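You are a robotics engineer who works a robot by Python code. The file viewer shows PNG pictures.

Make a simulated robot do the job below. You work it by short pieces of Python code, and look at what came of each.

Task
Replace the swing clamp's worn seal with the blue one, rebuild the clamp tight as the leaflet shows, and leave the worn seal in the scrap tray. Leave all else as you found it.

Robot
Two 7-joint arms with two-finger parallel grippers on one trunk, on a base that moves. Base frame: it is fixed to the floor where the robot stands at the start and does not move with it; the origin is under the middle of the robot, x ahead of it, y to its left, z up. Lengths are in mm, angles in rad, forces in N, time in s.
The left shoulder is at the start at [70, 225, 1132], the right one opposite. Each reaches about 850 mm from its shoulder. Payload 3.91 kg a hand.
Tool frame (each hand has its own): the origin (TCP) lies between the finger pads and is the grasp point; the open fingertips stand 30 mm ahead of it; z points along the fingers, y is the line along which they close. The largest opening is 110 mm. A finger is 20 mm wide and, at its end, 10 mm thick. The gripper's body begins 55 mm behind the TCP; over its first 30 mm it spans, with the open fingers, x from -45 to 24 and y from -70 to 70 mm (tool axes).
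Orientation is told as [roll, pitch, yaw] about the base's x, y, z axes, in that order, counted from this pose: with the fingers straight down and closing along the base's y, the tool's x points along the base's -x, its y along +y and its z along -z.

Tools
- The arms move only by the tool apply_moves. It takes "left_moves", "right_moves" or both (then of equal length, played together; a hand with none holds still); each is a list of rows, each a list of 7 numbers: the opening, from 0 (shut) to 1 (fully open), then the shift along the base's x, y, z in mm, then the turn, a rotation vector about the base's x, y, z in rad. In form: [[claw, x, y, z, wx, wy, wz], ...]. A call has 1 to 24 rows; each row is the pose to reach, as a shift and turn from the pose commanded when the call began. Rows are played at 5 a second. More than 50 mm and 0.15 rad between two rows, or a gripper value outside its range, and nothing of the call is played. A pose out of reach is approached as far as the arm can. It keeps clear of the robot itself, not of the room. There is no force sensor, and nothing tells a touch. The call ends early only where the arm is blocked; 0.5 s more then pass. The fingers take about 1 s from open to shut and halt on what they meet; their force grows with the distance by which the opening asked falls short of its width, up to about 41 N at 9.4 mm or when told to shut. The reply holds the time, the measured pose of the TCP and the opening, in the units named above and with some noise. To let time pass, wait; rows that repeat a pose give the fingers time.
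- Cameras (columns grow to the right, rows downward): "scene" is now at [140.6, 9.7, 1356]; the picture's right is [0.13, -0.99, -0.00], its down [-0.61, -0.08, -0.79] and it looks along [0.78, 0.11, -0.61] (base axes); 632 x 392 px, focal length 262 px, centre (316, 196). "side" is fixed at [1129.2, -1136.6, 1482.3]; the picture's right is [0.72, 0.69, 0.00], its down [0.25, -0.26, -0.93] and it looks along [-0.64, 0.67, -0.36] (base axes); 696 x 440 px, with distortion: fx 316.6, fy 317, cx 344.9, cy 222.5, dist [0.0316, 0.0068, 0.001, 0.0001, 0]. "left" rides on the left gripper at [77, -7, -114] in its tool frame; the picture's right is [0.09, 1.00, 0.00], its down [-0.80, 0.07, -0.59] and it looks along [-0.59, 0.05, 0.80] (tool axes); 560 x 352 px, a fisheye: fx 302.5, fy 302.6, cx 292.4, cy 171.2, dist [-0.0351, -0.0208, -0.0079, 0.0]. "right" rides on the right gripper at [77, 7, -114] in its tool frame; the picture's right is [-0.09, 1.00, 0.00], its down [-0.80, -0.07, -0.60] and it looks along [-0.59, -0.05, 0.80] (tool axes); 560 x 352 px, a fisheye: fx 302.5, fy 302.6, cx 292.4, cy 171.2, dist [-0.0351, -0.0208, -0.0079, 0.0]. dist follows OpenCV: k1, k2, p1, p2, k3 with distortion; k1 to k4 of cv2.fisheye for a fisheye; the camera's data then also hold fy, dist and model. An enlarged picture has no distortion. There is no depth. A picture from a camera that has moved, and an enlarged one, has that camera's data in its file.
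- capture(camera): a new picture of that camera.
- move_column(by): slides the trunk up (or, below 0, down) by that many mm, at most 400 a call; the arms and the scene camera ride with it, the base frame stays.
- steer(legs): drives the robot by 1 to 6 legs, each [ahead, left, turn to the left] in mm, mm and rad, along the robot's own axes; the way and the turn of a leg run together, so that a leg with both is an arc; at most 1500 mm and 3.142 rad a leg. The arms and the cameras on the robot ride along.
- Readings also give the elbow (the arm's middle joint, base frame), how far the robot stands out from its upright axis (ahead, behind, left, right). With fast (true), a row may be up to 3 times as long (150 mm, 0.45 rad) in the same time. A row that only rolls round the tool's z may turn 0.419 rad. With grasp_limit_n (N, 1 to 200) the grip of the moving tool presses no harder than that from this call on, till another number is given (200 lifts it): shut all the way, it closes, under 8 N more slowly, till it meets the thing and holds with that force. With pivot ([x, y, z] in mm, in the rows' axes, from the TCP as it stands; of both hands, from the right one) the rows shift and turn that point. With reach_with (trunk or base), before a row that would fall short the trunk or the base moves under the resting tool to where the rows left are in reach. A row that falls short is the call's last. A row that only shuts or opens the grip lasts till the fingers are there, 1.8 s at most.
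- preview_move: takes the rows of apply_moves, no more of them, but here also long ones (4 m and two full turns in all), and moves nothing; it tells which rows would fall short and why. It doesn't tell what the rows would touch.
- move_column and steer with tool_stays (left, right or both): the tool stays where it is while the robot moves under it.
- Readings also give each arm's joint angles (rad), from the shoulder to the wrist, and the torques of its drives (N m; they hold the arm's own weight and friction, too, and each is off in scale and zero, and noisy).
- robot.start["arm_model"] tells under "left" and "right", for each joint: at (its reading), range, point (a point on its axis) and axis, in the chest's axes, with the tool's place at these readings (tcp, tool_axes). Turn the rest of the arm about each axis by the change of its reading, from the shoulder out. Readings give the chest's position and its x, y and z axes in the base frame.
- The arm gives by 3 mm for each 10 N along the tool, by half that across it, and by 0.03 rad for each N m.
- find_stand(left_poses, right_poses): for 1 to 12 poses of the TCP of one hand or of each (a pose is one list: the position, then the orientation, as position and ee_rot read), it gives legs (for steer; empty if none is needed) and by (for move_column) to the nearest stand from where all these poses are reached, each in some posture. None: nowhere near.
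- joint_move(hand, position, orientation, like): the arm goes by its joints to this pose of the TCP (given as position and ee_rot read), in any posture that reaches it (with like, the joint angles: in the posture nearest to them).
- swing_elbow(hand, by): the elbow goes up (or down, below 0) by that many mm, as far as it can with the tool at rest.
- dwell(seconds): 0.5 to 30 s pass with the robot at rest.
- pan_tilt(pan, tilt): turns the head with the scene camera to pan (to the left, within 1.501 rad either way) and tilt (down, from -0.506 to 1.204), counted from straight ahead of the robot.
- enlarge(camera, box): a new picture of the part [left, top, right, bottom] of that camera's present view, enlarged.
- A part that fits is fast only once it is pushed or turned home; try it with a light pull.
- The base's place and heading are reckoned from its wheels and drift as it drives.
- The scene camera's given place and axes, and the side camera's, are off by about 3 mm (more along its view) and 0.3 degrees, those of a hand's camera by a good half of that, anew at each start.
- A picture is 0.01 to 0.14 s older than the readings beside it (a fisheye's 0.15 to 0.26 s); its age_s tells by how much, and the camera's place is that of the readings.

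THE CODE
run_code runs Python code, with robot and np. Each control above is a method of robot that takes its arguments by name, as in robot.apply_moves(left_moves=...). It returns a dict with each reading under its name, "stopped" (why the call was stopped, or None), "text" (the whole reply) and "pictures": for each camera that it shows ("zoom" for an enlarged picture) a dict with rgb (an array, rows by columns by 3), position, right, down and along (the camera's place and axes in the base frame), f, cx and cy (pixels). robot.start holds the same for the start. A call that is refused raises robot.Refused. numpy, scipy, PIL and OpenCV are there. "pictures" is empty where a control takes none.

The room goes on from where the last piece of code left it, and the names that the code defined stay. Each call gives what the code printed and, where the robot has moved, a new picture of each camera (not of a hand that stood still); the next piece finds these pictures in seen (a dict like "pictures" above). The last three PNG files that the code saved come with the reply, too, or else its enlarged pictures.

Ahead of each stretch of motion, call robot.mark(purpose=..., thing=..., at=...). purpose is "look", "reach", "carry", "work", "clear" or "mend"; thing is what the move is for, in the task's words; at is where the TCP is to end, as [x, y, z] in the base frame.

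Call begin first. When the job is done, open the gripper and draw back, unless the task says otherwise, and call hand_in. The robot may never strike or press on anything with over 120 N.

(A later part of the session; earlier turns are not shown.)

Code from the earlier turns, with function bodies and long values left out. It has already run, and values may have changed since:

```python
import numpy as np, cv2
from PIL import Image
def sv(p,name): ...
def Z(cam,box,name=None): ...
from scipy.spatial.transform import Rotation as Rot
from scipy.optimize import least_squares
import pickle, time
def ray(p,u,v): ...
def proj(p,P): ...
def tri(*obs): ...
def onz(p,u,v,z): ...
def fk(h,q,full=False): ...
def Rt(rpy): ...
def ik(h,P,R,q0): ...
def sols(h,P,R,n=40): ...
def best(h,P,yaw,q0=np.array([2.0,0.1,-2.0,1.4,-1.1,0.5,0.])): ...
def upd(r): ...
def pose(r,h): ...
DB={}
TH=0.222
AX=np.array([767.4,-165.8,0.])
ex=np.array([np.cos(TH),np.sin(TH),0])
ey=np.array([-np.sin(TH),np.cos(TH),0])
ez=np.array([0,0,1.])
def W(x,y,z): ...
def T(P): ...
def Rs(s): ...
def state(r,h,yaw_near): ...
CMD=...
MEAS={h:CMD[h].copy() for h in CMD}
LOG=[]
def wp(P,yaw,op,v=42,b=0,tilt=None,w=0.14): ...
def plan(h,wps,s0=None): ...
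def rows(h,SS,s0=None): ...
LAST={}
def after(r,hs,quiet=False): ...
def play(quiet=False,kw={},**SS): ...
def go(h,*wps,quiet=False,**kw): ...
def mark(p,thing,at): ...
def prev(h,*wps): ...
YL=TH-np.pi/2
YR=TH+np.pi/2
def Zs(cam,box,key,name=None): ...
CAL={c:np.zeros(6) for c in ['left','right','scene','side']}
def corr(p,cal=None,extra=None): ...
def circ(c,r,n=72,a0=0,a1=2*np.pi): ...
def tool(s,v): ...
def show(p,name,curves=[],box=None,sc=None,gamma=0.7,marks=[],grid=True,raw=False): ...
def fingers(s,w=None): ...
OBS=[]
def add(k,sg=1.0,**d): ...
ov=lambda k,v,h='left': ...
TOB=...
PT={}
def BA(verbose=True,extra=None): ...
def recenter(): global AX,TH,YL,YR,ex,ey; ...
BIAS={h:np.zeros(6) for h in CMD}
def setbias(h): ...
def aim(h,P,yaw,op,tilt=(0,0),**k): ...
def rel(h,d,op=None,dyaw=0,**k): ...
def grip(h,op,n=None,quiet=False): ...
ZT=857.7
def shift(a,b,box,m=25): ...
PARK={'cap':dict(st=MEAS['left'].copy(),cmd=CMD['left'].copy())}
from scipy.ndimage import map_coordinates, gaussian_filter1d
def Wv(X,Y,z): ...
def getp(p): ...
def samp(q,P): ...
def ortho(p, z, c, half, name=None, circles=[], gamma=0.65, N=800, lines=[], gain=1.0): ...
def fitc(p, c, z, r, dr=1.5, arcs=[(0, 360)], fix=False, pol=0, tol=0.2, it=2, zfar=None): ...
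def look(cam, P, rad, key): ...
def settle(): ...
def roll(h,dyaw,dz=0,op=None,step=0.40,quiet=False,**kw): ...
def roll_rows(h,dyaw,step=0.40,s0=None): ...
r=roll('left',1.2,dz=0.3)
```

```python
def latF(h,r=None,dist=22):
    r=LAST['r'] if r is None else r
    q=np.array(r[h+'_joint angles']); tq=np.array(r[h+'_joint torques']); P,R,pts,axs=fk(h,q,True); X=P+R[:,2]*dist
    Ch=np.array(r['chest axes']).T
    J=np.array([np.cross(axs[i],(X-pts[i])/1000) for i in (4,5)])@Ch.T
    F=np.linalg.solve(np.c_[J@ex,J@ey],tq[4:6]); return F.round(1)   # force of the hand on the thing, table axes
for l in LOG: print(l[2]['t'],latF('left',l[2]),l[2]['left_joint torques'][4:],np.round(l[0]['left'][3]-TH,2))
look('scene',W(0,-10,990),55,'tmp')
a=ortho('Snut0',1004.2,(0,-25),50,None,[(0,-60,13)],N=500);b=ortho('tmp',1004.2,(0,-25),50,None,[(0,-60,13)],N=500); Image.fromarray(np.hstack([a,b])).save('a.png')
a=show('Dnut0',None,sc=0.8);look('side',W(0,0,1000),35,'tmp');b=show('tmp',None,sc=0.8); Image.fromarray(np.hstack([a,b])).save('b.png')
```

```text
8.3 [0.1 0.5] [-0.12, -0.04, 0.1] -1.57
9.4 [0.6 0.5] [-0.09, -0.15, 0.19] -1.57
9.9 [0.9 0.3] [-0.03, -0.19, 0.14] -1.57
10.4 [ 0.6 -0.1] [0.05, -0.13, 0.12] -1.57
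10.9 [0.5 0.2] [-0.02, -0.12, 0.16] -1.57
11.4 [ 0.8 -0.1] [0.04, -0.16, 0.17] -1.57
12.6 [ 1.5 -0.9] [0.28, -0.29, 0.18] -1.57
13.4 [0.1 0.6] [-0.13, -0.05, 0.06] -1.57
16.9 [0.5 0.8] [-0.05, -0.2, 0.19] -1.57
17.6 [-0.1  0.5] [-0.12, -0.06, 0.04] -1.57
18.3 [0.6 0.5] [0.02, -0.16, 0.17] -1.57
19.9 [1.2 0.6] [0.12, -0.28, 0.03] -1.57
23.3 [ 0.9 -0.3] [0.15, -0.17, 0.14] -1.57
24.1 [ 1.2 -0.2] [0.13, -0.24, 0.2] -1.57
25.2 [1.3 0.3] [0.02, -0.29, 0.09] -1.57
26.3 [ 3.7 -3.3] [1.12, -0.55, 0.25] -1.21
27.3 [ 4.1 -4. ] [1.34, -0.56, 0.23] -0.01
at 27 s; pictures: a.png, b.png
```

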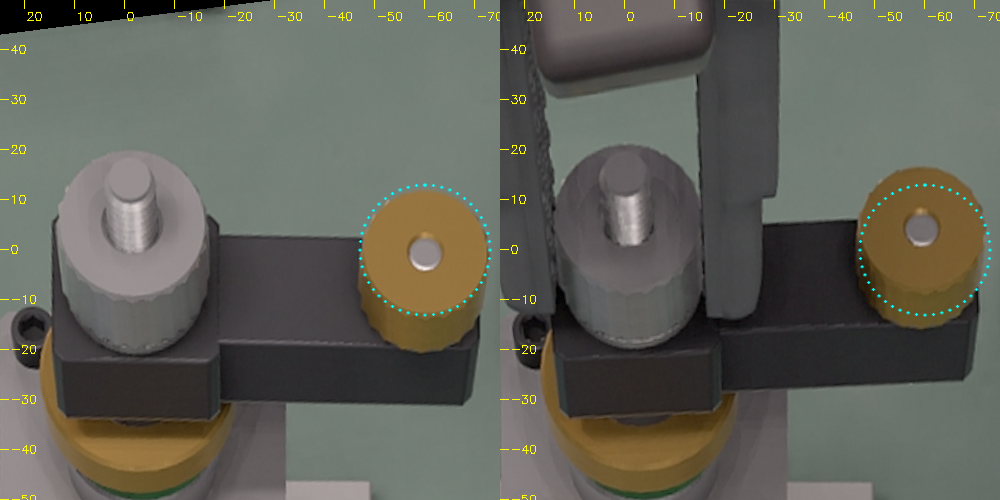

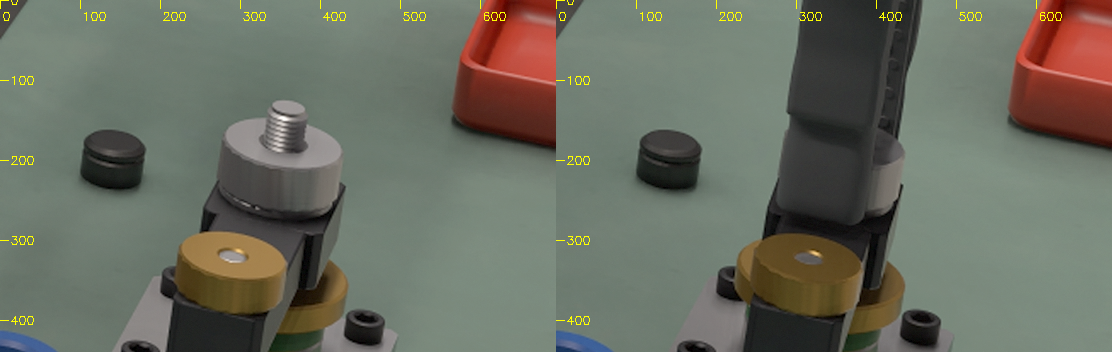

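```python
def stroke(h,ang,dz,opn,cls,back=None,dxy=(0,0),dz0=0,quiet=True):
    # open, roll back, shut, roll by ang
    back=-ang if back is None else back
    s=CMD[h].copy(); s[6]=opn; B=roll_rows(h,back,s0=s); f=np.arange(1,len(B)+1)/len(B)
    B[:,:3]+=f[:,None]*(dxy[0]*ex+dxy[1]*ey+dz0*ez)
    e=B[-1].copy(); e[6]=cls
    play(quiet=True,**{h:np.vstack([s,B,e])}); m0=MEAS[h].copy(); f0=latF(h)
    r=roll(h,ang,dz,quiet=True)
    print('t',r['t'],'grip',T(m0[:3]),m0[6],f0,'end',T(MEAS[h][:3]),'yawT %.2f'%(MEAS[h][3]-TH),'w',MEAS[h][6],'err',(MEAS[h]-CMD[h])[2:4].round(3),latF(h),'tq',r[h+'_joint torques'],'q7',r[h+'_joint angles'][6])
    return r
r=stroke('left',5.7,1.4,40,18,dxy=(-0.3,0.4))
settle(); look('left',W(0,0,975),45,'L7'); look('scene',W(0,-10,990),55,'tmp')
a=ortho('L6',1010.5,(0,0),25,None,[(0,0,14.5)],N=500);b=ortho('L7',1010.5,(0,0),25,None,[(0,0,14.5)],N=500); Image.fromarray(np.hstack([a,b])).save('a.png')
a=ortho('Snut0',1004.2,(0,-25),50,None,[(0,-60,13)],N=500);b=ortho('tmp',1004.2,(0,-25),50,None,[(0,-60,13)],N=500); Image.fromarray(np.hstack([a,b])).save('b.png')
```

```text
t 35.6 grip [   0.73    0.32 1029.8 ] 28.8 [ 0.4 -2. ] end [   0.61    0.25 1030.  ] yawT -0.01 w 28.8 err [-0.6    0.001] [ 1.3 -2.8] tq [28.38, 0.0, 7.44, -3.56, 0.81, -0.07, 0.12] q7 2.817
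at 36 s; pictures: scene, side, a.png, b.png
```

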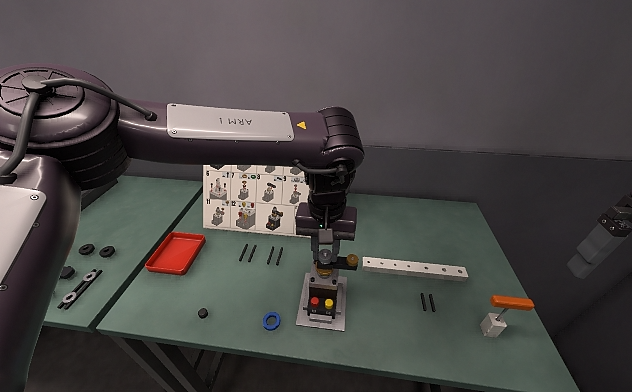

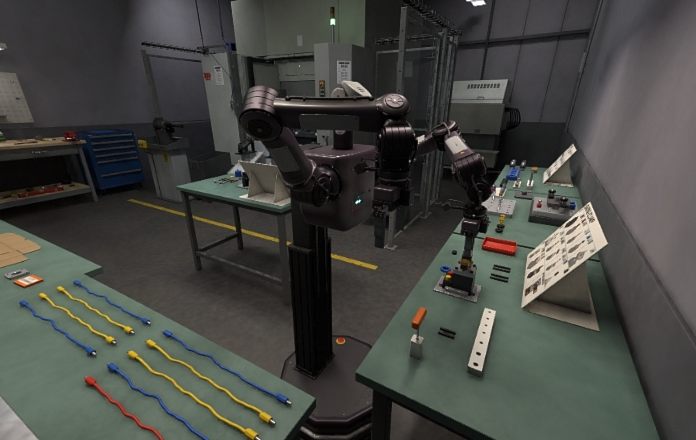

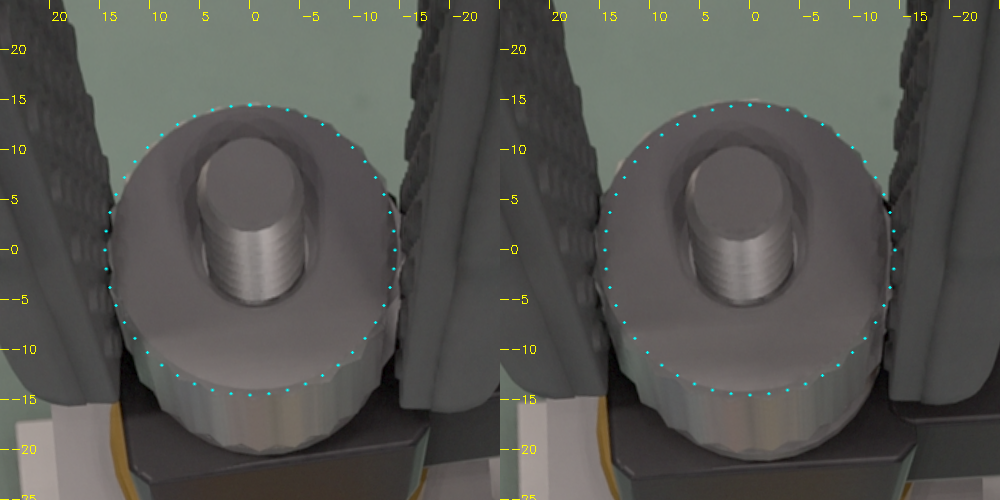

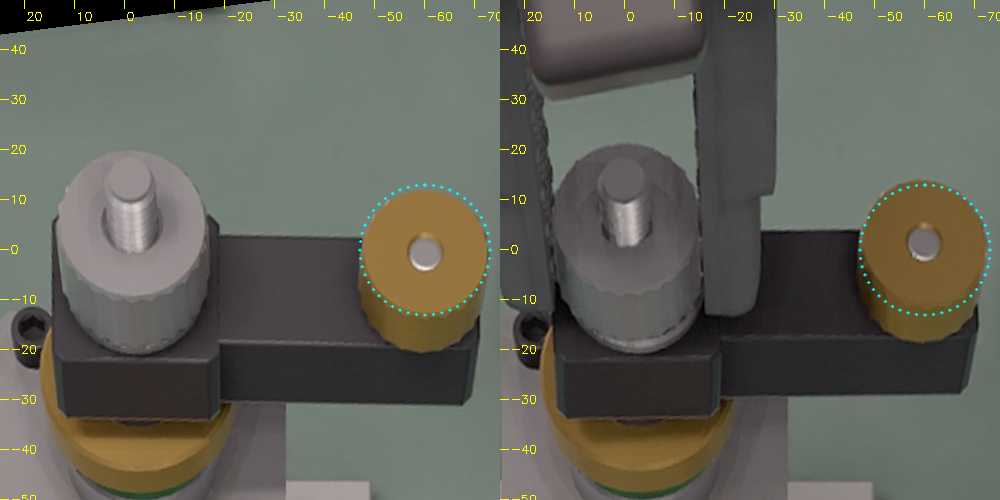

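```python
NUT=[1.56,5.7]
strip=[ortho('L7',1010.5,(0,0),22,None,[(0,0,14.5)],N=330)]
for i in range(3):
    r=stroke('left',5.75,1.6,40,18); NUT.append(5.75)
    settle(); look('left',W(0,0,980),45,'LN%d'%len(NUT)); zz=1010.3+sum(NUT)/2/np.pi*1.5
    strip.append(ortho('LN%d'%len(NUT),zz,(0,0),22,None,[(0,0,14.5),(0,0,4.2,1021.5)],N=330))
Image.fromarray(np.hstack(strip)).save('a.png')
look('side',W(0,0,1005),30,'tmp'); show('tmp','b.png',[circ(W(0,0,zz),14.5),circ(W(0,0,zz-12.3),14.5),circ(W(0,0,995.5),14)]+fingers(MEAS['left']))
look('scene',W(0,-10,990),45,'tmp'); show('tmp','c.png',[circ(W(0,0,zz),14.5),circ(W(0,0,1021.5),4.2),circ(PT['FL'],5),circ(PT['FR'],5)]);print(zz)
```

```text
t 43.8 grip [   0.5    -0.24 1030.5 ] 28.8 [ 0.2 -0.2] end [   2.41    0.04 1033.9 ] yawT -0.01 w 28.7 err [1.7   0.004] [ 1.9 -1.8] tq [27.46, 0.64, 7.67, -4.15, 0.62, -0.27, 0.17] q7 2.827
t 51.9 grip [  -0.72   -1.09 1032.9 ] 28.7 [ 0.5 -0.3] end [   2.11    0.52 1033.9 ] yawT -0.01 w 28.4 err [ 0.1 -0. ] [ 1.6 -2.5] tq [27.53, 0.51, 7.73, -4.46, 0.77, -0.15, 0.08] q7 2.812
t 60.1 grip [   0.83   -0.11 1035.6 ] 28.5 [ 0.5 -1.2] end [   0.38   -0.31 1037.4 ] yawT -0.01 w 28.0 err [ 2.    -0.002] [-0.8 -2.3] tq [24.97, 0.3, 7.61, -2.76, 0.52, 0.31, 0.11] q7 2.827
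1016.1513314827735
at 60 s; pictures: scene, left, side, a.png, b.png, c.png
```

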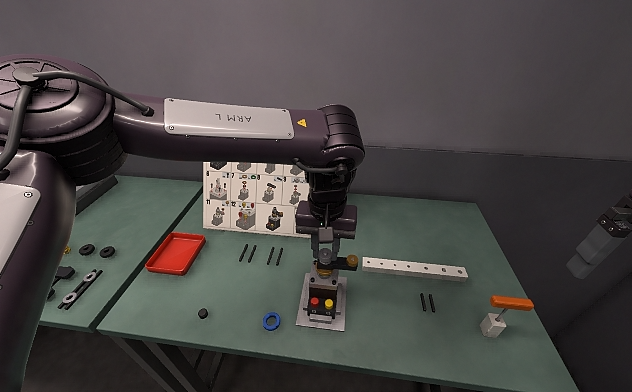

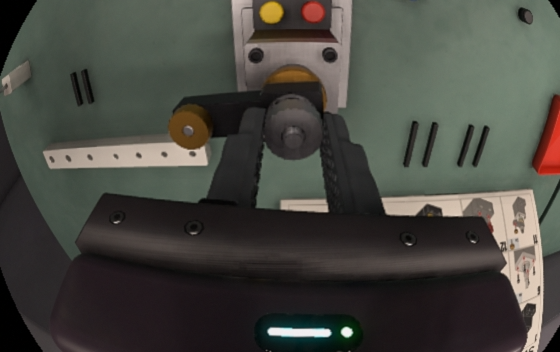

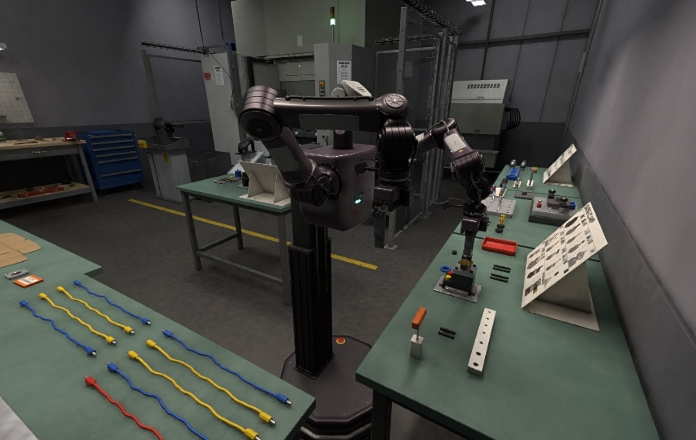

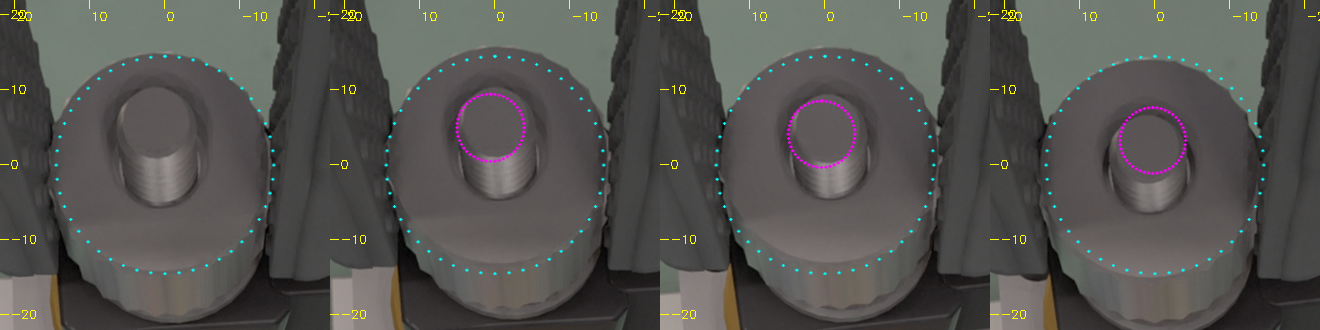

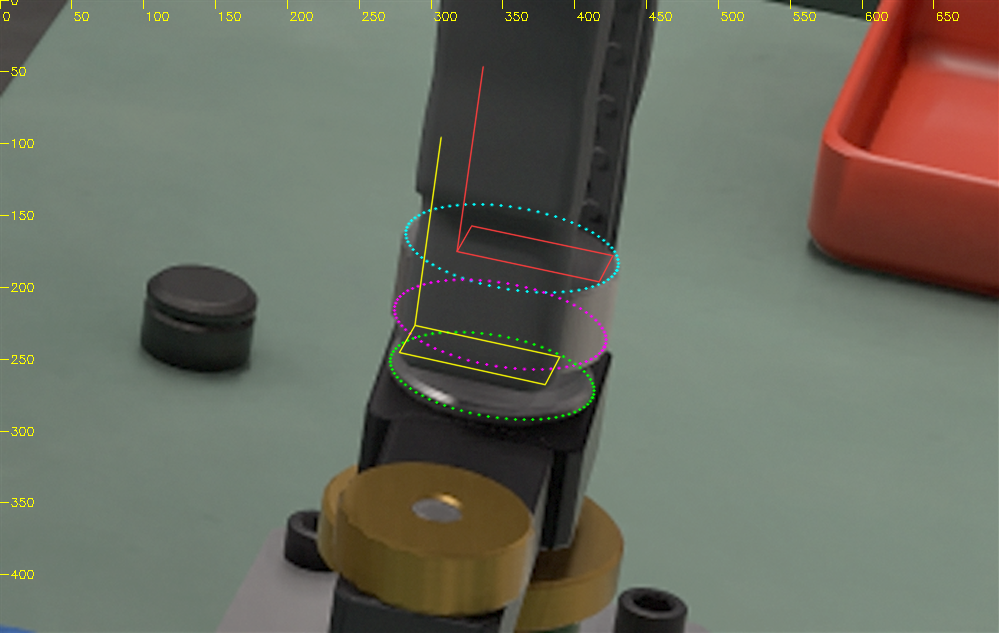

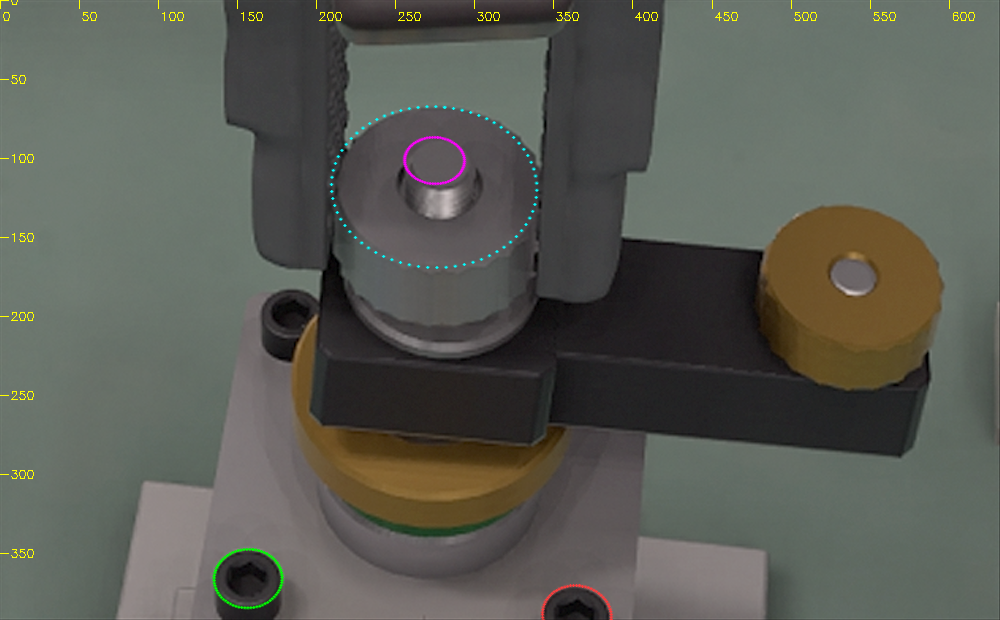

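```python
def nutview():
    zz=1010.3+sum(NUT)/2/np.pi*1.5; look('scene',W(0,0,1005),35,'tmp')
    return show('tmp',None,[circ(W(0,0,zz),14.5),circ(W(0,0,1021.3),4.2),circ(PT['BL'],5)],box=[180,20,460,330],sc=1.2,grid=False)
strip=[]
for i in range(4):
    r=stroke('left',5.75,1.37,40,18); NUT.append(5.75)
    settle(); look('left',W(0,0,985),45,'LN%d'%len(NUT)); strip.append(nutview())
Image.fromarray(np.hstack(strip)).save('a.png'); print(1010.3+sum(NUT)/2/np.pi*1.5)
```

```text
t 68.4 grip [   1.99   -0.89 1036.  ] 28.0 [ 0.9 -2.1] end [   0.93   -1.47 1037.6 ] yawT -0.01 w 28.0 err [0.83  0.003] [-0.1  0.4] tq [27.71, -0.31, 7.04, -3.43, -0.11, -0.01, 0.11] q7 2.817
t 76.6 grip [   0.72   -1.52 1037.4 ] 28.0 [ 1.  -0.5] end [   1.25   -0.1  1039.2 ] yawT -0.01 w 28.0 err [1.06  0.005] [1.2 0.9] tq [27.21, -0.06, 7.34, -4.02, -0.12, -0.3, 0.07] q7 2.819
t 84.6 grip [   2.05   -0.18 1037.9 ] 28.0 [ 0.5 -0. ] end [   1.57   -0.48 1041.1 ] yawT -0.01 w 28.0 err [1.59  0.002] [0.4 0.1] tq [27.28, 0.15, 6.76, -3.42, 0.02, -0.09, 0.04] q7 2.81
t 92.6 grip [   0.1    -1.07 1041.3 ] 28.0 [ 0.7 -0.2] end [   0.57   -1.69 1041.7 ] yawT -0.01 w 28.0 err [ 0.82 -0.  ] [1.3 0.1] tq [27.65, 0.61, 6.73, -3.49, 0.09, -0.26, 0.08] q7 2.812
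1021.6421770194439
at 93 s; pictures: scene, left, side, a.png
```

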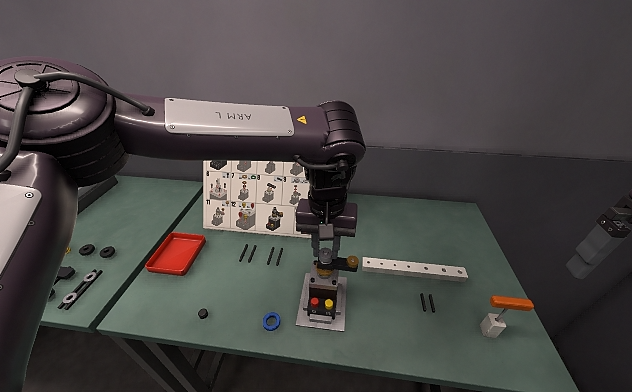

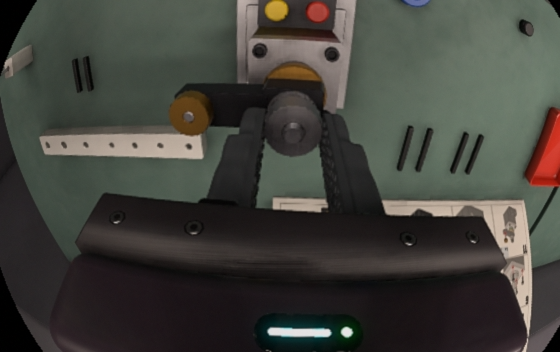

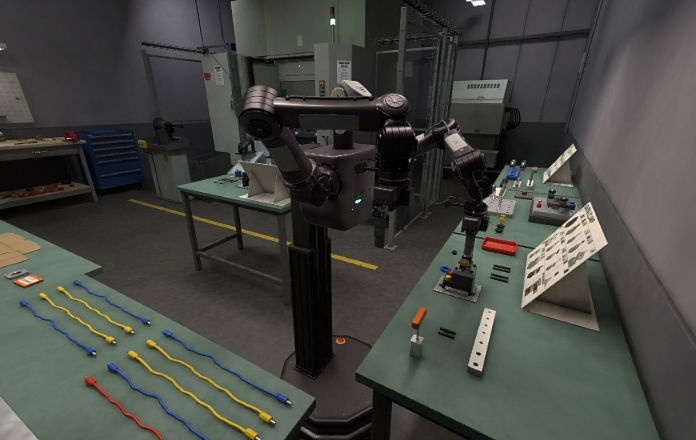

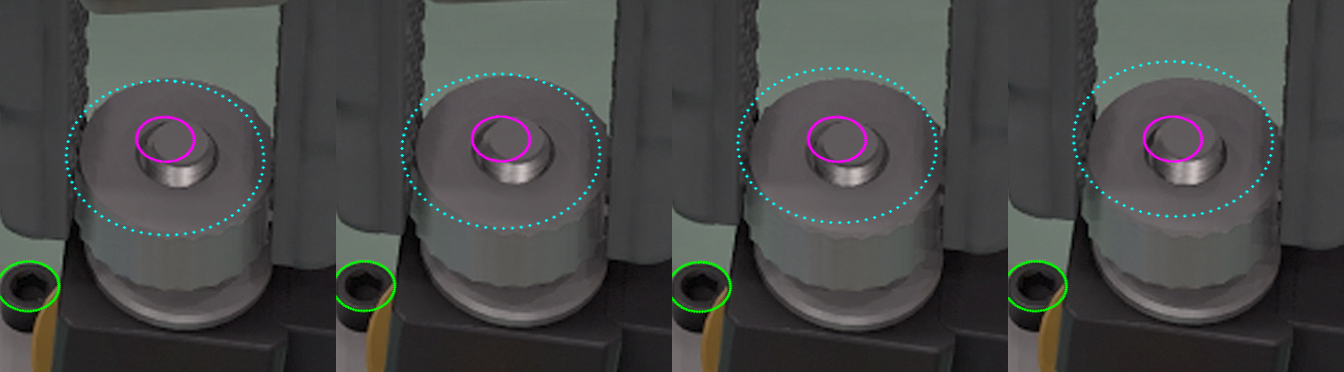

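```python
NUTG=dict(cmd=CMD['left'].copy(),st=MEAS['left'].copy())
mark('carry','nut of the swing clamp',W(-15,285,894))
r=go('left',rel('left',[0,0,24],v=8)); settle()
look('left',MEAS['left'][:3]-[0,0,35],40,'Lnut'); look('side',W(0,0,1015),40,'Dnut2')
show('Dnut2','a.png',[circ(W(0,-1.5,1021.3),4.2),circ(W(0,-1,997.7),14),circ(W(0,-1,1041.6),14.5),circ(W(0,-1,1029.3),14.5)]+fingers(MEAS['left']),box=[200,50,520,420]);
```

```text
left t 93.8 T [   0.09   -1.58 1065.  ] yawT -0.015 tilt [0.001 0.   ] w 28.0 | err [-3.2   0.17  0.12] [-0.004 -0.001  0.004] q [ 2.12  0.22 -2.03  1.52 -1.28  0.55  2.82]
at 94 s; pictures: scene, left, side, a.png
```

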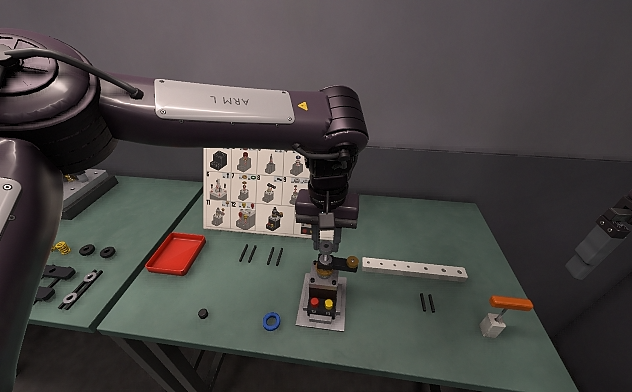

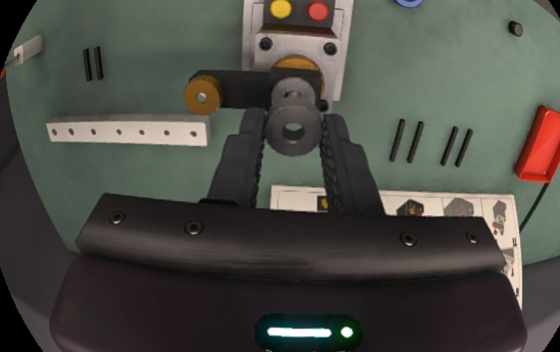

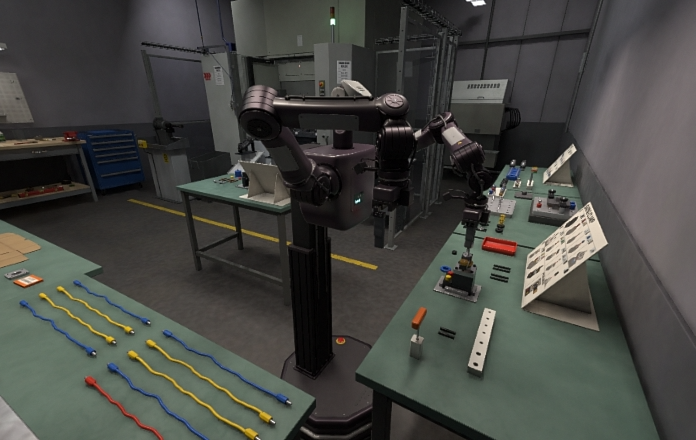

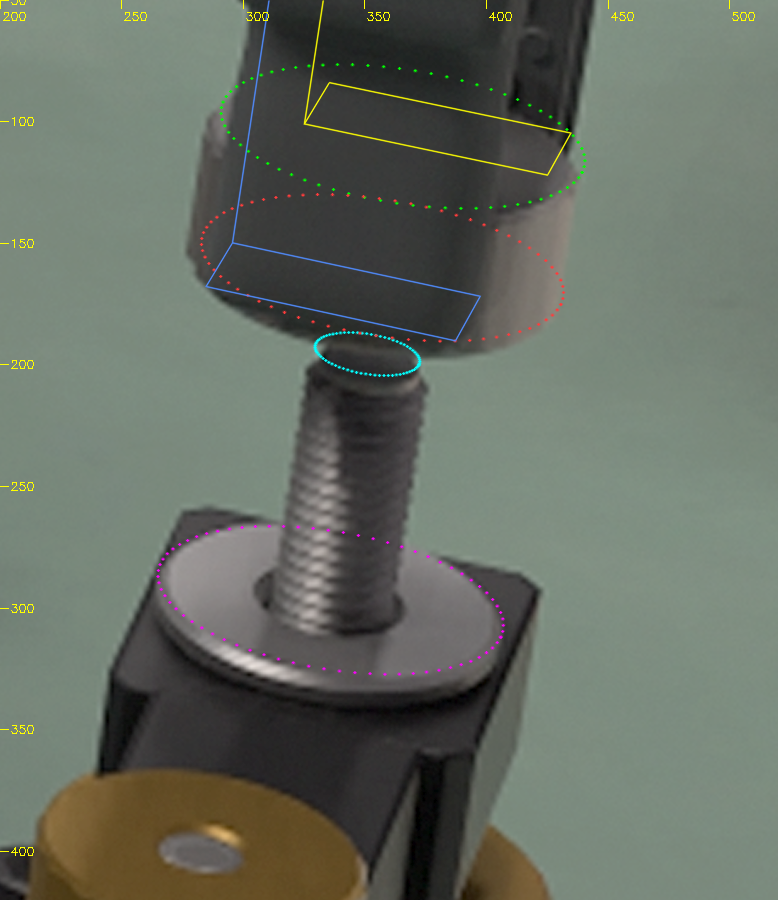

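```python
def tb(x,y,z): return x*ex+y*ey+z*ez
B_CL=np.r_[tb(-3.5,0.8,1.0),0,-0.001,0.005]; B_PK=np.r_[tb(-1.8,2.9,3.4),0,-0.002,0.005]
BIAS['left']=B_PK.copy()
P=W(-15,285,ZT+37.5)
r=go('left',aim('left',W(-5,170,1062),TH,18,b=80),aim('left',P+[0,0,45],TH,18,b=30),aim('left',P+[0,0,4],TH,18,v=25),aim('left',P-[0,0,0.3],TH,18,v=4))
settle(); look('side',P-[0,0,30],30,'tmp'); z0=DB['tmp']; look('left',P-[0,0,35],40,'tmp2')
PARK['nut']=dict(st=MEAS['left'].copy(),cmd=CMD['left'].copy())
show('tmp','a.png',[circ(MEAS['left'][:3]*[1,1,0]+[0,0,ZT],14.5)]);
```

```text
left t 96.6 T [-18.3 287.5 896.2] yawT 0.003 tilt [ 0.001 -0.005] w 28.0 | err [-5.1  5.4  4.7] [ 0.003 -0.001  0.   ] q [ 1.79  0.95 -2.14  1.62 -1.17  0.1   2.23]
at 97 s; pictures: scene, left, side, a.png
```

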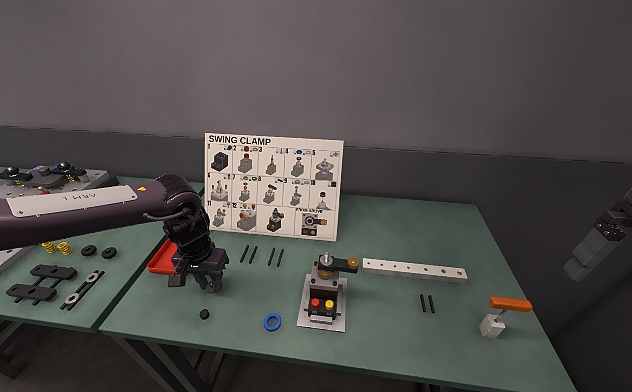

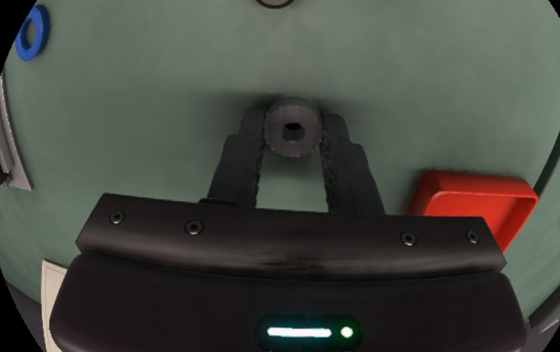

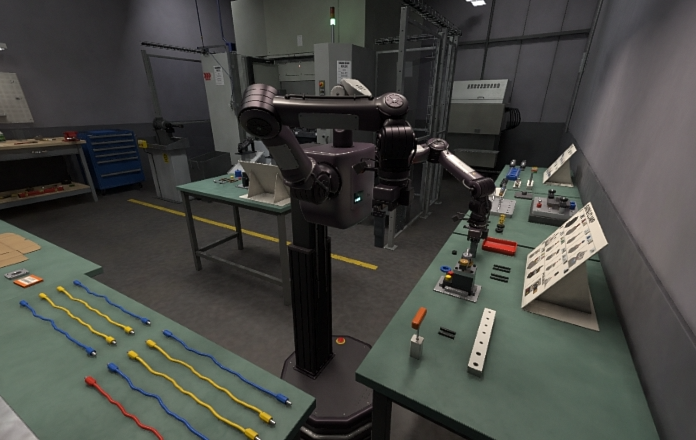

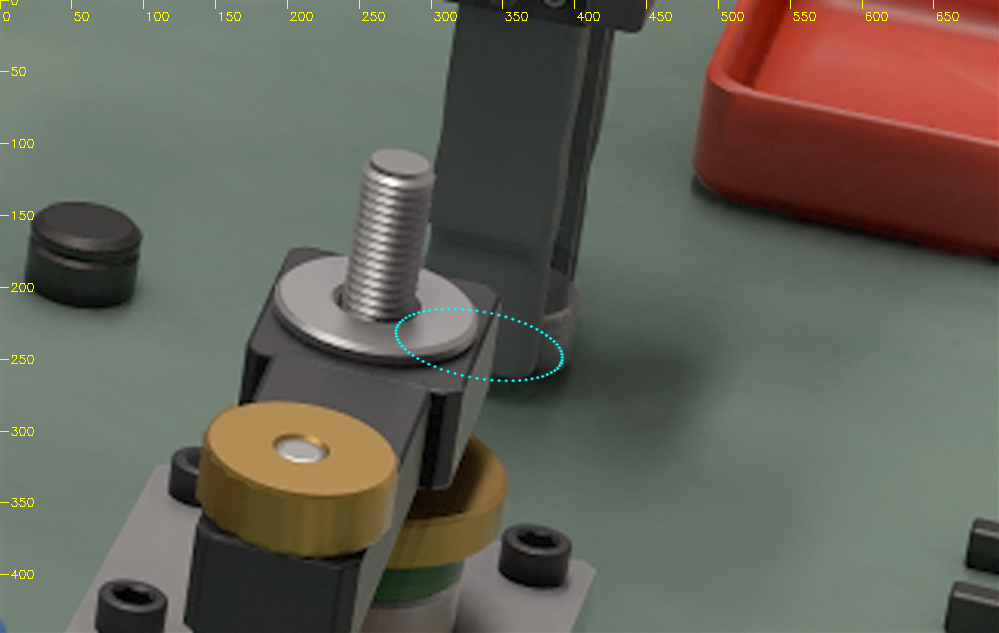

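```python
mark('clear','nut of the swing clamp',W(-30,270,1010))
grip('left',42,quiet=True)
r=go('left',rel('left',[0,0,25],v=20,b=10),aim('left',W(-30,270,1010),TH-0.7,58))
q,e,m=best('right',np.array([500,40,1130-1232.]),np.pi/2); print(q,e,m)
P=W(0,-5,1130)
mark('reach','arm of the swing clamp',W(0,0,1013))
r=robot.joint_move(hand='right',position=[float(x) for x in P],orientation=[0,0,float(YR)],like=[float(x) for x in q])
CMD['right']=np.r_[P,YR,0,0,110.]; after(r,['right']); print(r['text'])
```

```text
left t 100.4 T [ -30.48  267.92 1007.8 ] yawT -0.698 tilt [ 0.    -0.004] w 61.1 | err [-2.28  0.82  1.2 ] [ 0.002 -0.002  0.001] q [ 2.11  0.97 -2.16  1.78 -1.37  0.26  1.62]
[ 2.351 -0.089 -2.19   1.345 -1.071  0.909  1.419] 0.005300860363625777 0.3119309994762321
right t 106.7 T [  -0.59   -5.43 1130.1 ] yawT 1.569 tilt [0.003 0.002] w 109.9 | err [-0.59 -0.43  0.1 ] [-0.002  0.003  0.002] q [ 2.32 -0.08 -2.15  1.33 -1.13  0.87  1.38]
t: 106.7
left_position: [677.3, 91.2, 1008.0]
left_ee_rot: [0.002, -0.005, -0.473]
left_gripper_width: 58.2
left_joint angles: [2.108, 0.974, -2.162, 1.789, -1.37, 0.25, 1.627]
left_joint torques: [22.25, -4.01, 8.04, -1.96, 0.02, -0.15, 0.13]
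left_elbow: [404.6, 185.5, 1320.2]
right_position: [768.3, -168.2, 1130.1]
right_ee_rot: [0.001, -0.003, 1.794]
right_gripper_width: 109.9
right_joint angles: [2.323, -0.075, -2.152, 1.333, -1.129, 0.871, 1.381]
right_joint torques: [14.55, 4.97, 3.24, -5.71, -0.04, 0.0, -0.03]
right_elbow: [607.2, -433.1, 1430.2]
trunk travel left (down, up): [-732.0, 208.0]
robot x, y, heading: [275.3, -322.8, 0.227]
stands out: [580.0, 265.0, 545.0, 285.0]
chest position: [284.6, -314.6, 1237.1]
chest axes: [[0.9752, 0.2211, -0.0043], [-0.2211, 0.9752, -0.0017], [0.0038, 0.0026, 1.0]]
head pan, tilt: [0.134, 0.654]
at 107 s; pictures: scene, right, left, side
```

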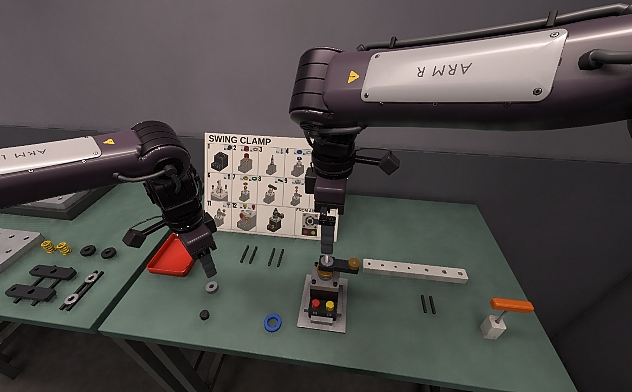

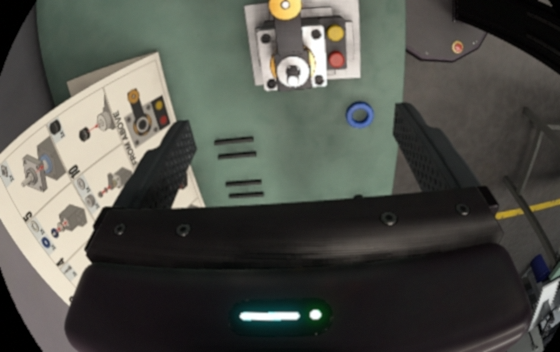

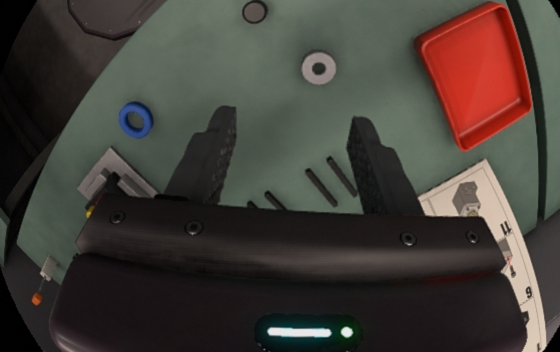

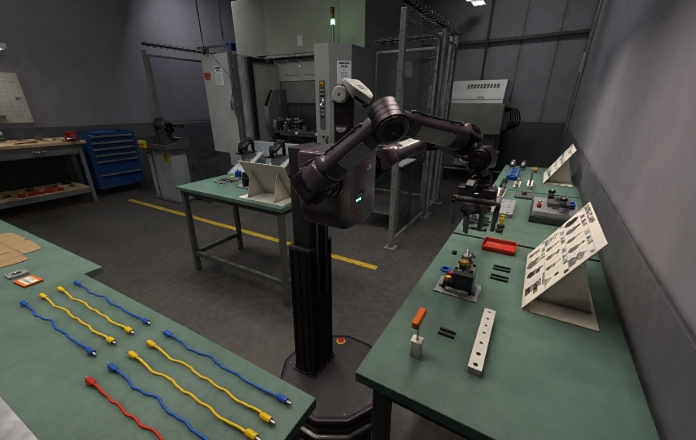

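```python
look('right',W(-10,0,950),65,'R1'); look('left',W(-20,285,865),110,'Lpark')
BIAS['right']=np.r_[tb(-0.5,-0.4,0.2),0,0.001,0.001]
r=go('right',aim('right',W(0,-1,1058),YR,46,v=30)); settle()
look('right',W(-5,0,965),60,'R2'); look('right',MEAS['right'][:3]-[0,0,25],45,'R2f')
ZS=953.35
for k in['R1','R2']:
    for n in['FL','BL','FR','BR']: print(k,n,T(PT[n]),fitc(k,T(PT[n]),ZS,4.85,dr=2.5,zfar=ZS-6,pol=1))
ortho('R2',ZS,(-10,0),55,'a.png',[(*T(PT[n])[:2],4.85) for n in['FL','BL','FR','BR']]+[(*T(PT[n])[:2],8,PT[n][2]) for n in['red','yel']])
show('R2f','b.png',fingers(MEAS['right'])+[circ(W(0,-1.5,1021),4.2),circ(W(0,-1,997.2),14)]);
```

```text
right t 107.9 T [   0.98   -1.27 1059.3 ] yawT 1.567 tilt [-0.002 -0.002] w 46.1 | err [ 0.48 -0.67  1.5 ] [-0.004 -0.001 -0.001] q [ 2.18 -0.07 -2.15  1.36 -1.07  0.71  1.44]
R1 FL [-24.12  24.13 953.37] [-24.834  22.314   3.098   0.758]
R1 BL [ 24.18  24.17 953.33] [25.079 22.343  3.049  0.708]
R1 FR [-24.26 -24.23 953.4 ] [-24.42  -28.496   4.816   0.642]
R1 BR [ 24.11 -24.25 953.39] [ 25.304 -27.178   3.458   0.733]
R2 FL [-24.12  24.13 953.37] [-23.097  20.875   4.715   0.783]
R2 BL [ 24.18  24.17 953.33] [25.536 23.01   2.671  0.617]
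R2 FR [-24.26 -24.23 953.4 ] [-23.627 -25.862   3.351   0.775]
R2 BR [ 24.11 -24.25 953.39] [ 25.061 -27.211   4.732   0.95 ]
at 108 s; pictures: scene, right, side, a.png, b.png
```

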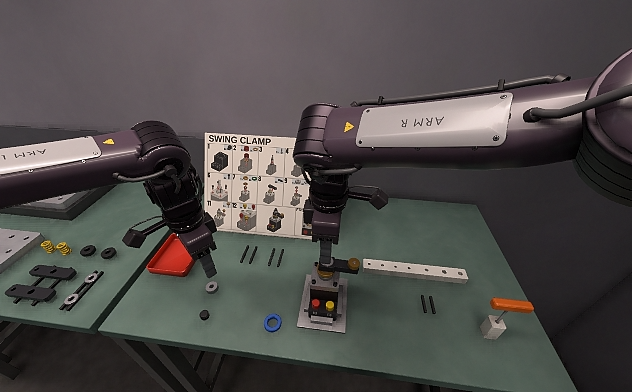

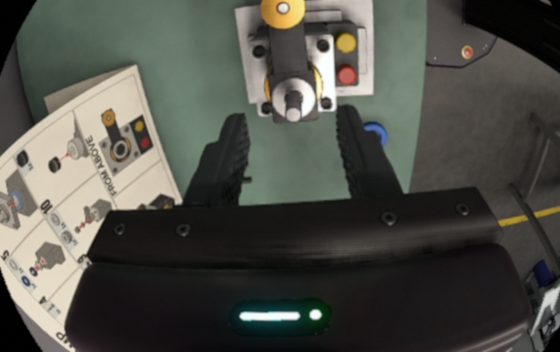

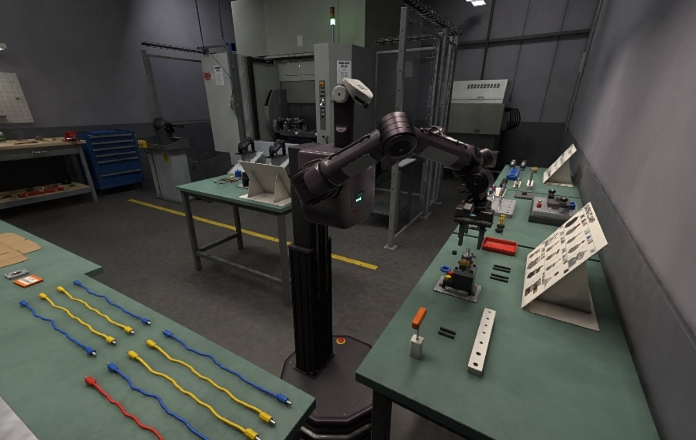

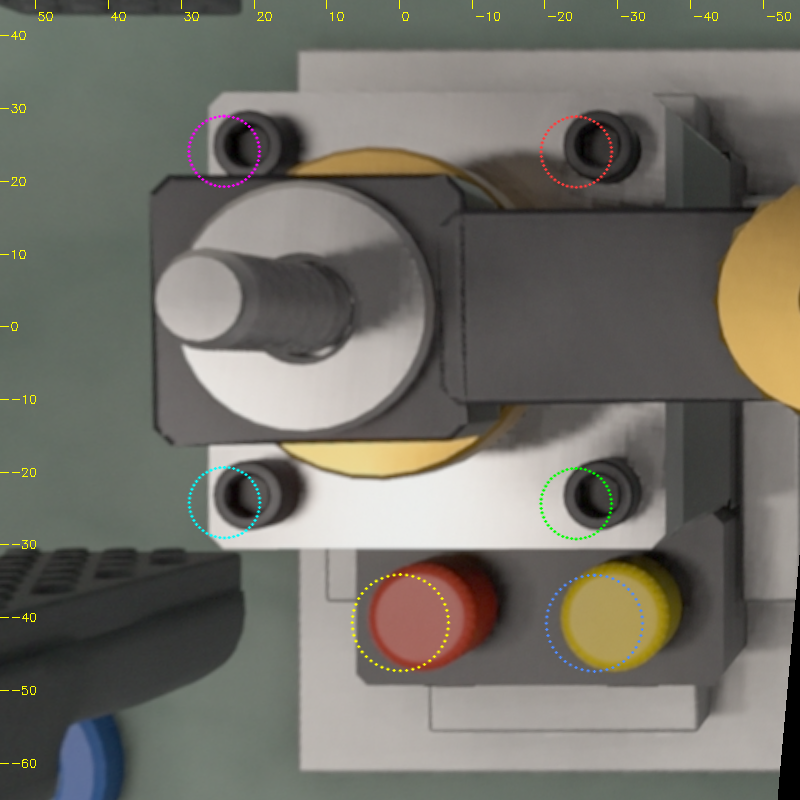

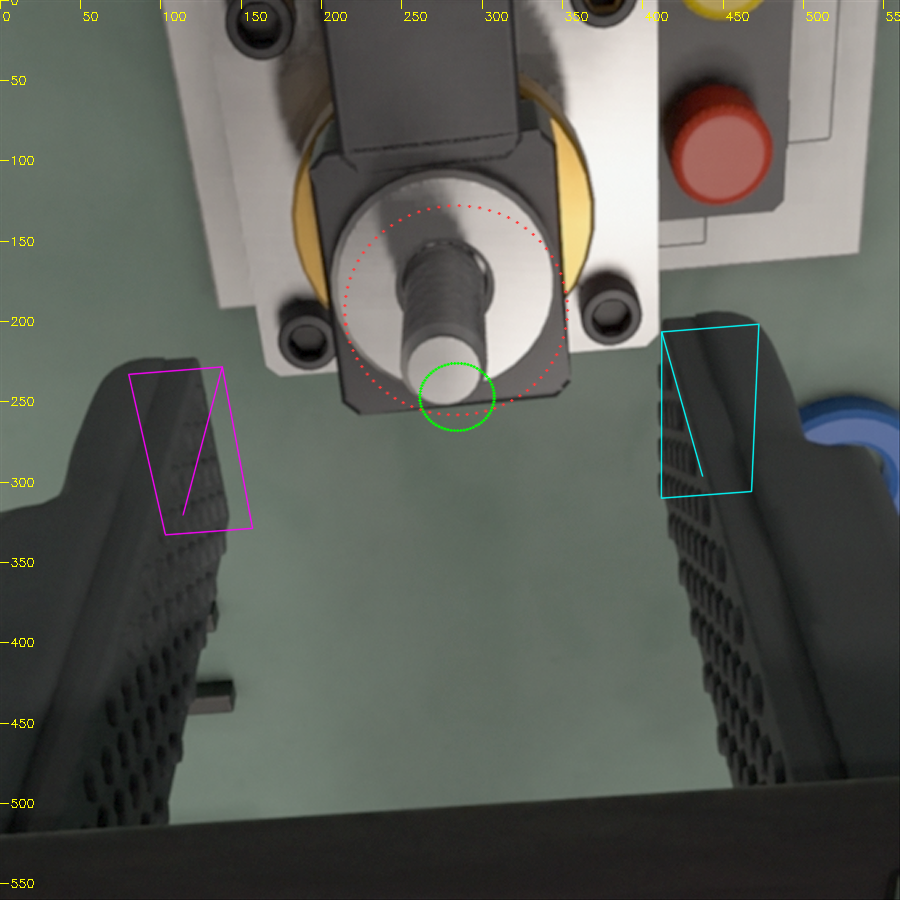

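```python
SN=['FL','BL','FR','BR']
def autoscrews(k,off=(0,0),names=SN,minq=0.55,verbose=False):
    out={}
    for n in names:
        c=fitc(k,T(PT[n])[:2]+np.array(off),ZS,4.83,dr=1.3,zfar=ZS-6,pol=1,fix=True)
        if verbose: print(k,n,c)
        if c[3]>=minq: out[n]=tuple(proj(getp(k),W(c[0],c[1],ZS))[0])
    return out
add('R1',0.6,**autoscrews('R1',(0.5,-3),verbose=True)); add('R2',0.6,**autoscrews('R2',(1,-3),verbose=True))
for k in ['L4','L6','L7','LN3','LN4','LN5','LN6','LN7','LN8','LN9']:
    o=autoscrews(k,names=['FL','FR'] if k!='L4' else SN); print(k,list(o)); 
    if len(o)>=2: add(k,0.6,**o)
g=lambda k,z,x,y:tuple(proj(getp(k),W(x,y,z))[0])
add('R2',1.5,red=g('R2',ZS,-10-(617-400)*110/800,-(419-400)*110/800),yel=g('R2',ZS,-10-(618-400)*110/800,-(610-400)*110/800))
TOB.append(('R2f','right',[10,0,30],(197+662)/2/1.607,(360+318)/2/1.607,(1.0,4),'R2'))
src=open('/dev/null').read()
import inspect
```

```text
R1 FL [-24.403  20.374   4.83    0.9  ]
R1 BL [24.578 20.546  4.83   0.842]
R1 FR [-24.418 -28.584   4.83    0.833]
R1 BR [ 24.608 -28.441   4.83    1.   ]
R2 FL [-23.063  20.815   4.83    0.792]
R2 BL [25.06  20.646  4.83   0.675]
R2 FR [-23.104 -27.291   4.83    0.925]
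R2 BR [ 25.071 -27.214   4.83    0.942]
L4 ['FL', 'BL', 'FR', 'BR']
L6 ['FR']
L7 ['FL', 'FR']
LN3 ['FL', 'FR']
LN4 []
LN5 ['FR']
LN6 ['FR']
LN7 ['FL', 'FR']
LN8 ['FL', 'FR']
LN9 ['FL', 'FR']
at 108 s; pictures: none, as the robot has not moved
```

```python
PS=np.array([.7]*3+[.002]*3); SAME={'R2f':'R2'}
def BA(verbose=True,extra=None):
    names=sorted({o[1] for o in OBS}); cams=['left','right','scene','side']; pk=sorted({SAME.get(o[0],o[0]) for o in OBS if DB[o[0]]['cam'] in('left','right')}|{o[6] for o in TOB})
    P0=[]
    for n in names:
        if n in PT: P0.append(PT[n])
        else:
            ob=[(corr(DB[o[0]]),o[2],o[3]) for o in OBS if o[1]==n]; P0.append(tri(*ob)[0] if len(ob)>1 else onz(*ob[0],900))
    x0=np.r_[np.ravel(P0),np.ravel([CAL[c] for c in cams]),np.zeros(6*len(pk))]; n1=3*len(names)
    sg={'left':[1.5,1.5,3.5]+[.003]*3,'right':[1.5,1.5,3.5]+[.003]*3,'scene':[3,3,5]+[.005]*3,'side':[8,4,8]+[.008]*3}
    keys=sorted({o[0] for o in OBS}|{o[0] for o in TOB})
    def un(x): return dict(zip(names,x[:n1].reshape(-1,3))),dict(zip(cams,x[n1:n1+24].reshape(4,6))),dict(zip(pk,x[n1+24:].reshape(-1,6)))
    def f(x):
        P,cal,E=un(x); Q={k:corr(DB[k],cal,E.get(SAME.get(k,k))) for k in keys}; r=[]
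        for k,n,u,v,s in OBS: r+=list((proj(Q[k],P[n])[0]-[u,v])/s)
        for k,h,v,a,b,s,pkey in TOB:
            st=DB[pkey]['st'];e=E[pkey]; X=st[:3]+e[:3]+Rot.from_rotvec(e[3:]).apply(Rs(st)@np.array(v,float)); r+=list((proj(Q[k],X)[0]-[a,b])/np.array(s))
        for c in cams: r+=list(cal[c]/sg[c])
        for k in pk: r+=list(E[k]/PS)
        zs=[P[n][2] for n in('FL','FR','BL','BR')]; r+=list((np.array(zs)-np.mean(zs))/0.1)
        r+=list((P['FL']+P['BR']-P['FR']-P['BL'])[:2]/0.3)
        if extra: r+=list(extra(P))
        return np.array(r)
    s=least_squares(f,x0,x_scale='jac',loss='soft_l1',f_scale=2,max_nfev=12); P,cal,E=un(s.x); PT.update(P); CAL.update(cal)
    cov=np.linalg.pinv(s.jac.T@s.jac); sd=np.sqrt(np.diag(cov))
    if verbose:
        for i,n in enumerate(names): print(n,T(P[n]),sd[3*i:3*i+3].round(2))
        for i,c in enumerate(cams): print(c,cal[c][:3].round(2),(cal[c][3:]*1000).round(1),sd[n1+6*i:n1+6*i+3].round(2))
        for k in pk: print(k,E[k][:3].round(1),(E[k][3:]*1000).round(1))
        rr=s.fun[:2*len(OBS)].reshape(-1,2); print('rms',np.sqrt((rr**2).mean()),[(o[0],o[1],e.round(1)) for o,e in zip(OBS,rr) if np.abs(e).max()>2],s.fun[2*len(OBS):2*len(OBS)+2*len(TOB)].round(1))
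    return E
EE=BA()
```

```text
BL [ 23.83  23.87 952.66] [0.33 0.36 0.79]
BR [ 23.98 -24.52 952.71] [0.34 0.33 0.79]
FL [-24.73  23.77 952.56] [0.32 0.33 0.79]
FR [-24.27 -24.69 952.75] [0.31 0.32 0.79]
blue [-85.45 110.78 865.86] [0.64 0.91 1.36]
cap [  -0.29   -2.14 1024.71] [0.34 0.35 0.77]
h1 [  99.22 -110.36  876.79] [0.69 0.6  1.18]
h2 [  99.45 -145.77  877.14] [0.83 0.87 1.26]
h3 [  99.19 -180.99  876.75] [0.88 0.92 1.28]
pBL [ 53.76  54.91 862.77] [0.55 0.64 1.25]
pBR [ 54.19 -54.53 862.11] [0.57 0.56 1.17]
pFL [-85.28  54.92 861.72] [0.6  0.77 1.28]
pFR [-84.78 -56.33 861.81] [0.59 0.66 1.17]
red [-48.43  15.95 906.43] [0.39 0.4  0.99]
thumb [  -0.52  -60.13 1003.62] [0.36 0.39 0.75]
yel [-48.5  -16.23 906.5 ] [0.39 0.39 0.98]
left [-0.54 -1.35  6.32] [0.5 1.6 4. ] [0.42 0.51 0.93]
right [ 0.22 -0.1   2.71] [-0.6  1.9 -3.8] [0.38 0.7  1.17]
scene [ 0.21 -0.12  0.75] [-0.4 -3.6  3.6] [1.42 1.5  2.1 ]
side [ 0.07 -0.46  5.3 ] [-1.1  2.8  1.5] [3.65 3.08 4.18]
L0 [-1.3  0.5  0.4] [0.8 1.3 2.8]
L1 [ 0.  -0.6 -0.4] [-0.5  0.7  0.8]
L3 [ 0.4  0.3 -0.1] [-0.   0.   0.3]
L4 [ 0.9 -0.3  0.5] [-0.3 -0.2  6.6]
L7 [ 0.5 -0.6 -0. ] [ 0.3 -0.1 -2.7]
LN3 [-0.3 -0.1 -0.6] [ 0.8  0.3 -4.8]
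LN7 [-0.5 -0.   0.3] [-0.9  0.2  8.2]
LN8 [ 0.6 -0.1 -0.2] [ 0.7 -0.3 -4.4]
LN9 [0.2 0.2 0. ] [ 0.8  0.  -3.7]
R0 [-0.4 -0.2 -0.1] [-0.5  0.9  1.2]
R1 [ 0.1  1.5 -1.4] [ 1.1  0.1 -0.3]
R2 [-0.4 -0.2  2. ] [0.3 0.2 0.8]
rms 1.0558857424751829 [('LN3', 'FL', array([-0.5,  2.4])), ('LN3', 'FR', array([ 0.5, -2.9])), ('LN7', 'FL', array([ 0.6, -8.6])), ('LN7', 'FR', array([-0.5,  5.8])), ('LN8', 'FL', array([-0.4,  2.8])), ('LN8', 'FR', array([ 0.4, -2.4])), ('LN9', 'FL', array([-0.1,  2.1]))] [-3.1 -0.4 -2.  -0.8  0.2  0.9  2.8 -0.8  0.  -0.6]
at 108 s; pictures: none, as the robot has not moved
```

```python
OBS[:]=[o for o in OBS if o[0] not in('LN3','LN7','LN8','LN9','L7','L4')]
EE=BA(verbose=False); print({c:CAL[c].round(3) for c in CAL},EE['R2'],EE['R1']); recenter(); ZS=np.mean([PT[n][2] for n in SN])
for k in EE: DB[k]['E']=EE[k]
DB['R2f']['E']=EE['R2']
look('side',W(0,0,1010),45,'D6'); look('scene',W(0,-10,1000),50,'S6')
hub=lambda z,hx=15,hy=16:np.array([W(a*hx,b*hy-1,z) for a,b in[(1,1),(1,-1),(-1,-1),(-1,1),(1,1)]])
cv=fingers(MEAS['right'])+[hub(995),hub(980),circ(PT['FR'],4.85),circ(PT['BR'],4.85),circ(W(0,-1.5,1020.7),4.2)]
show('D6','a.png',cv,box=[180,30,520,440]); show('S6','b.png',cv,box=[120,0,480,392])
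ortho('R2',995,(0,-10),35,'c.png',[(0,-1,14,997)],lines=[hub(995)]);
```

```text
{'left': array([-0.423, -1.311,  6.512,  0.001,  0.002,  0.001]), 'right': array([ 0.463, -0.011,  2.326,  0.   , -0.   , -0.003]), 'scene': array([ 0.277, -0.286,  1.079, -0.   , -0.003,  0.004]), 'side': array([-0.007,  0.124,  4.65 , -0.001,  0.003,  0.002])} [-0.218 -0.288  1.899 -0.    -0.     0.   ] [ 0.247  1.494 -1.546  0.001 -0.    -0.001]
[ 767.853 -163.656    0.   ] 0.2264504617707883 952.7854541920734 48.41755173824398 48.3790051232226
at 108 s; pictures: a.png, b.png, c.png
```

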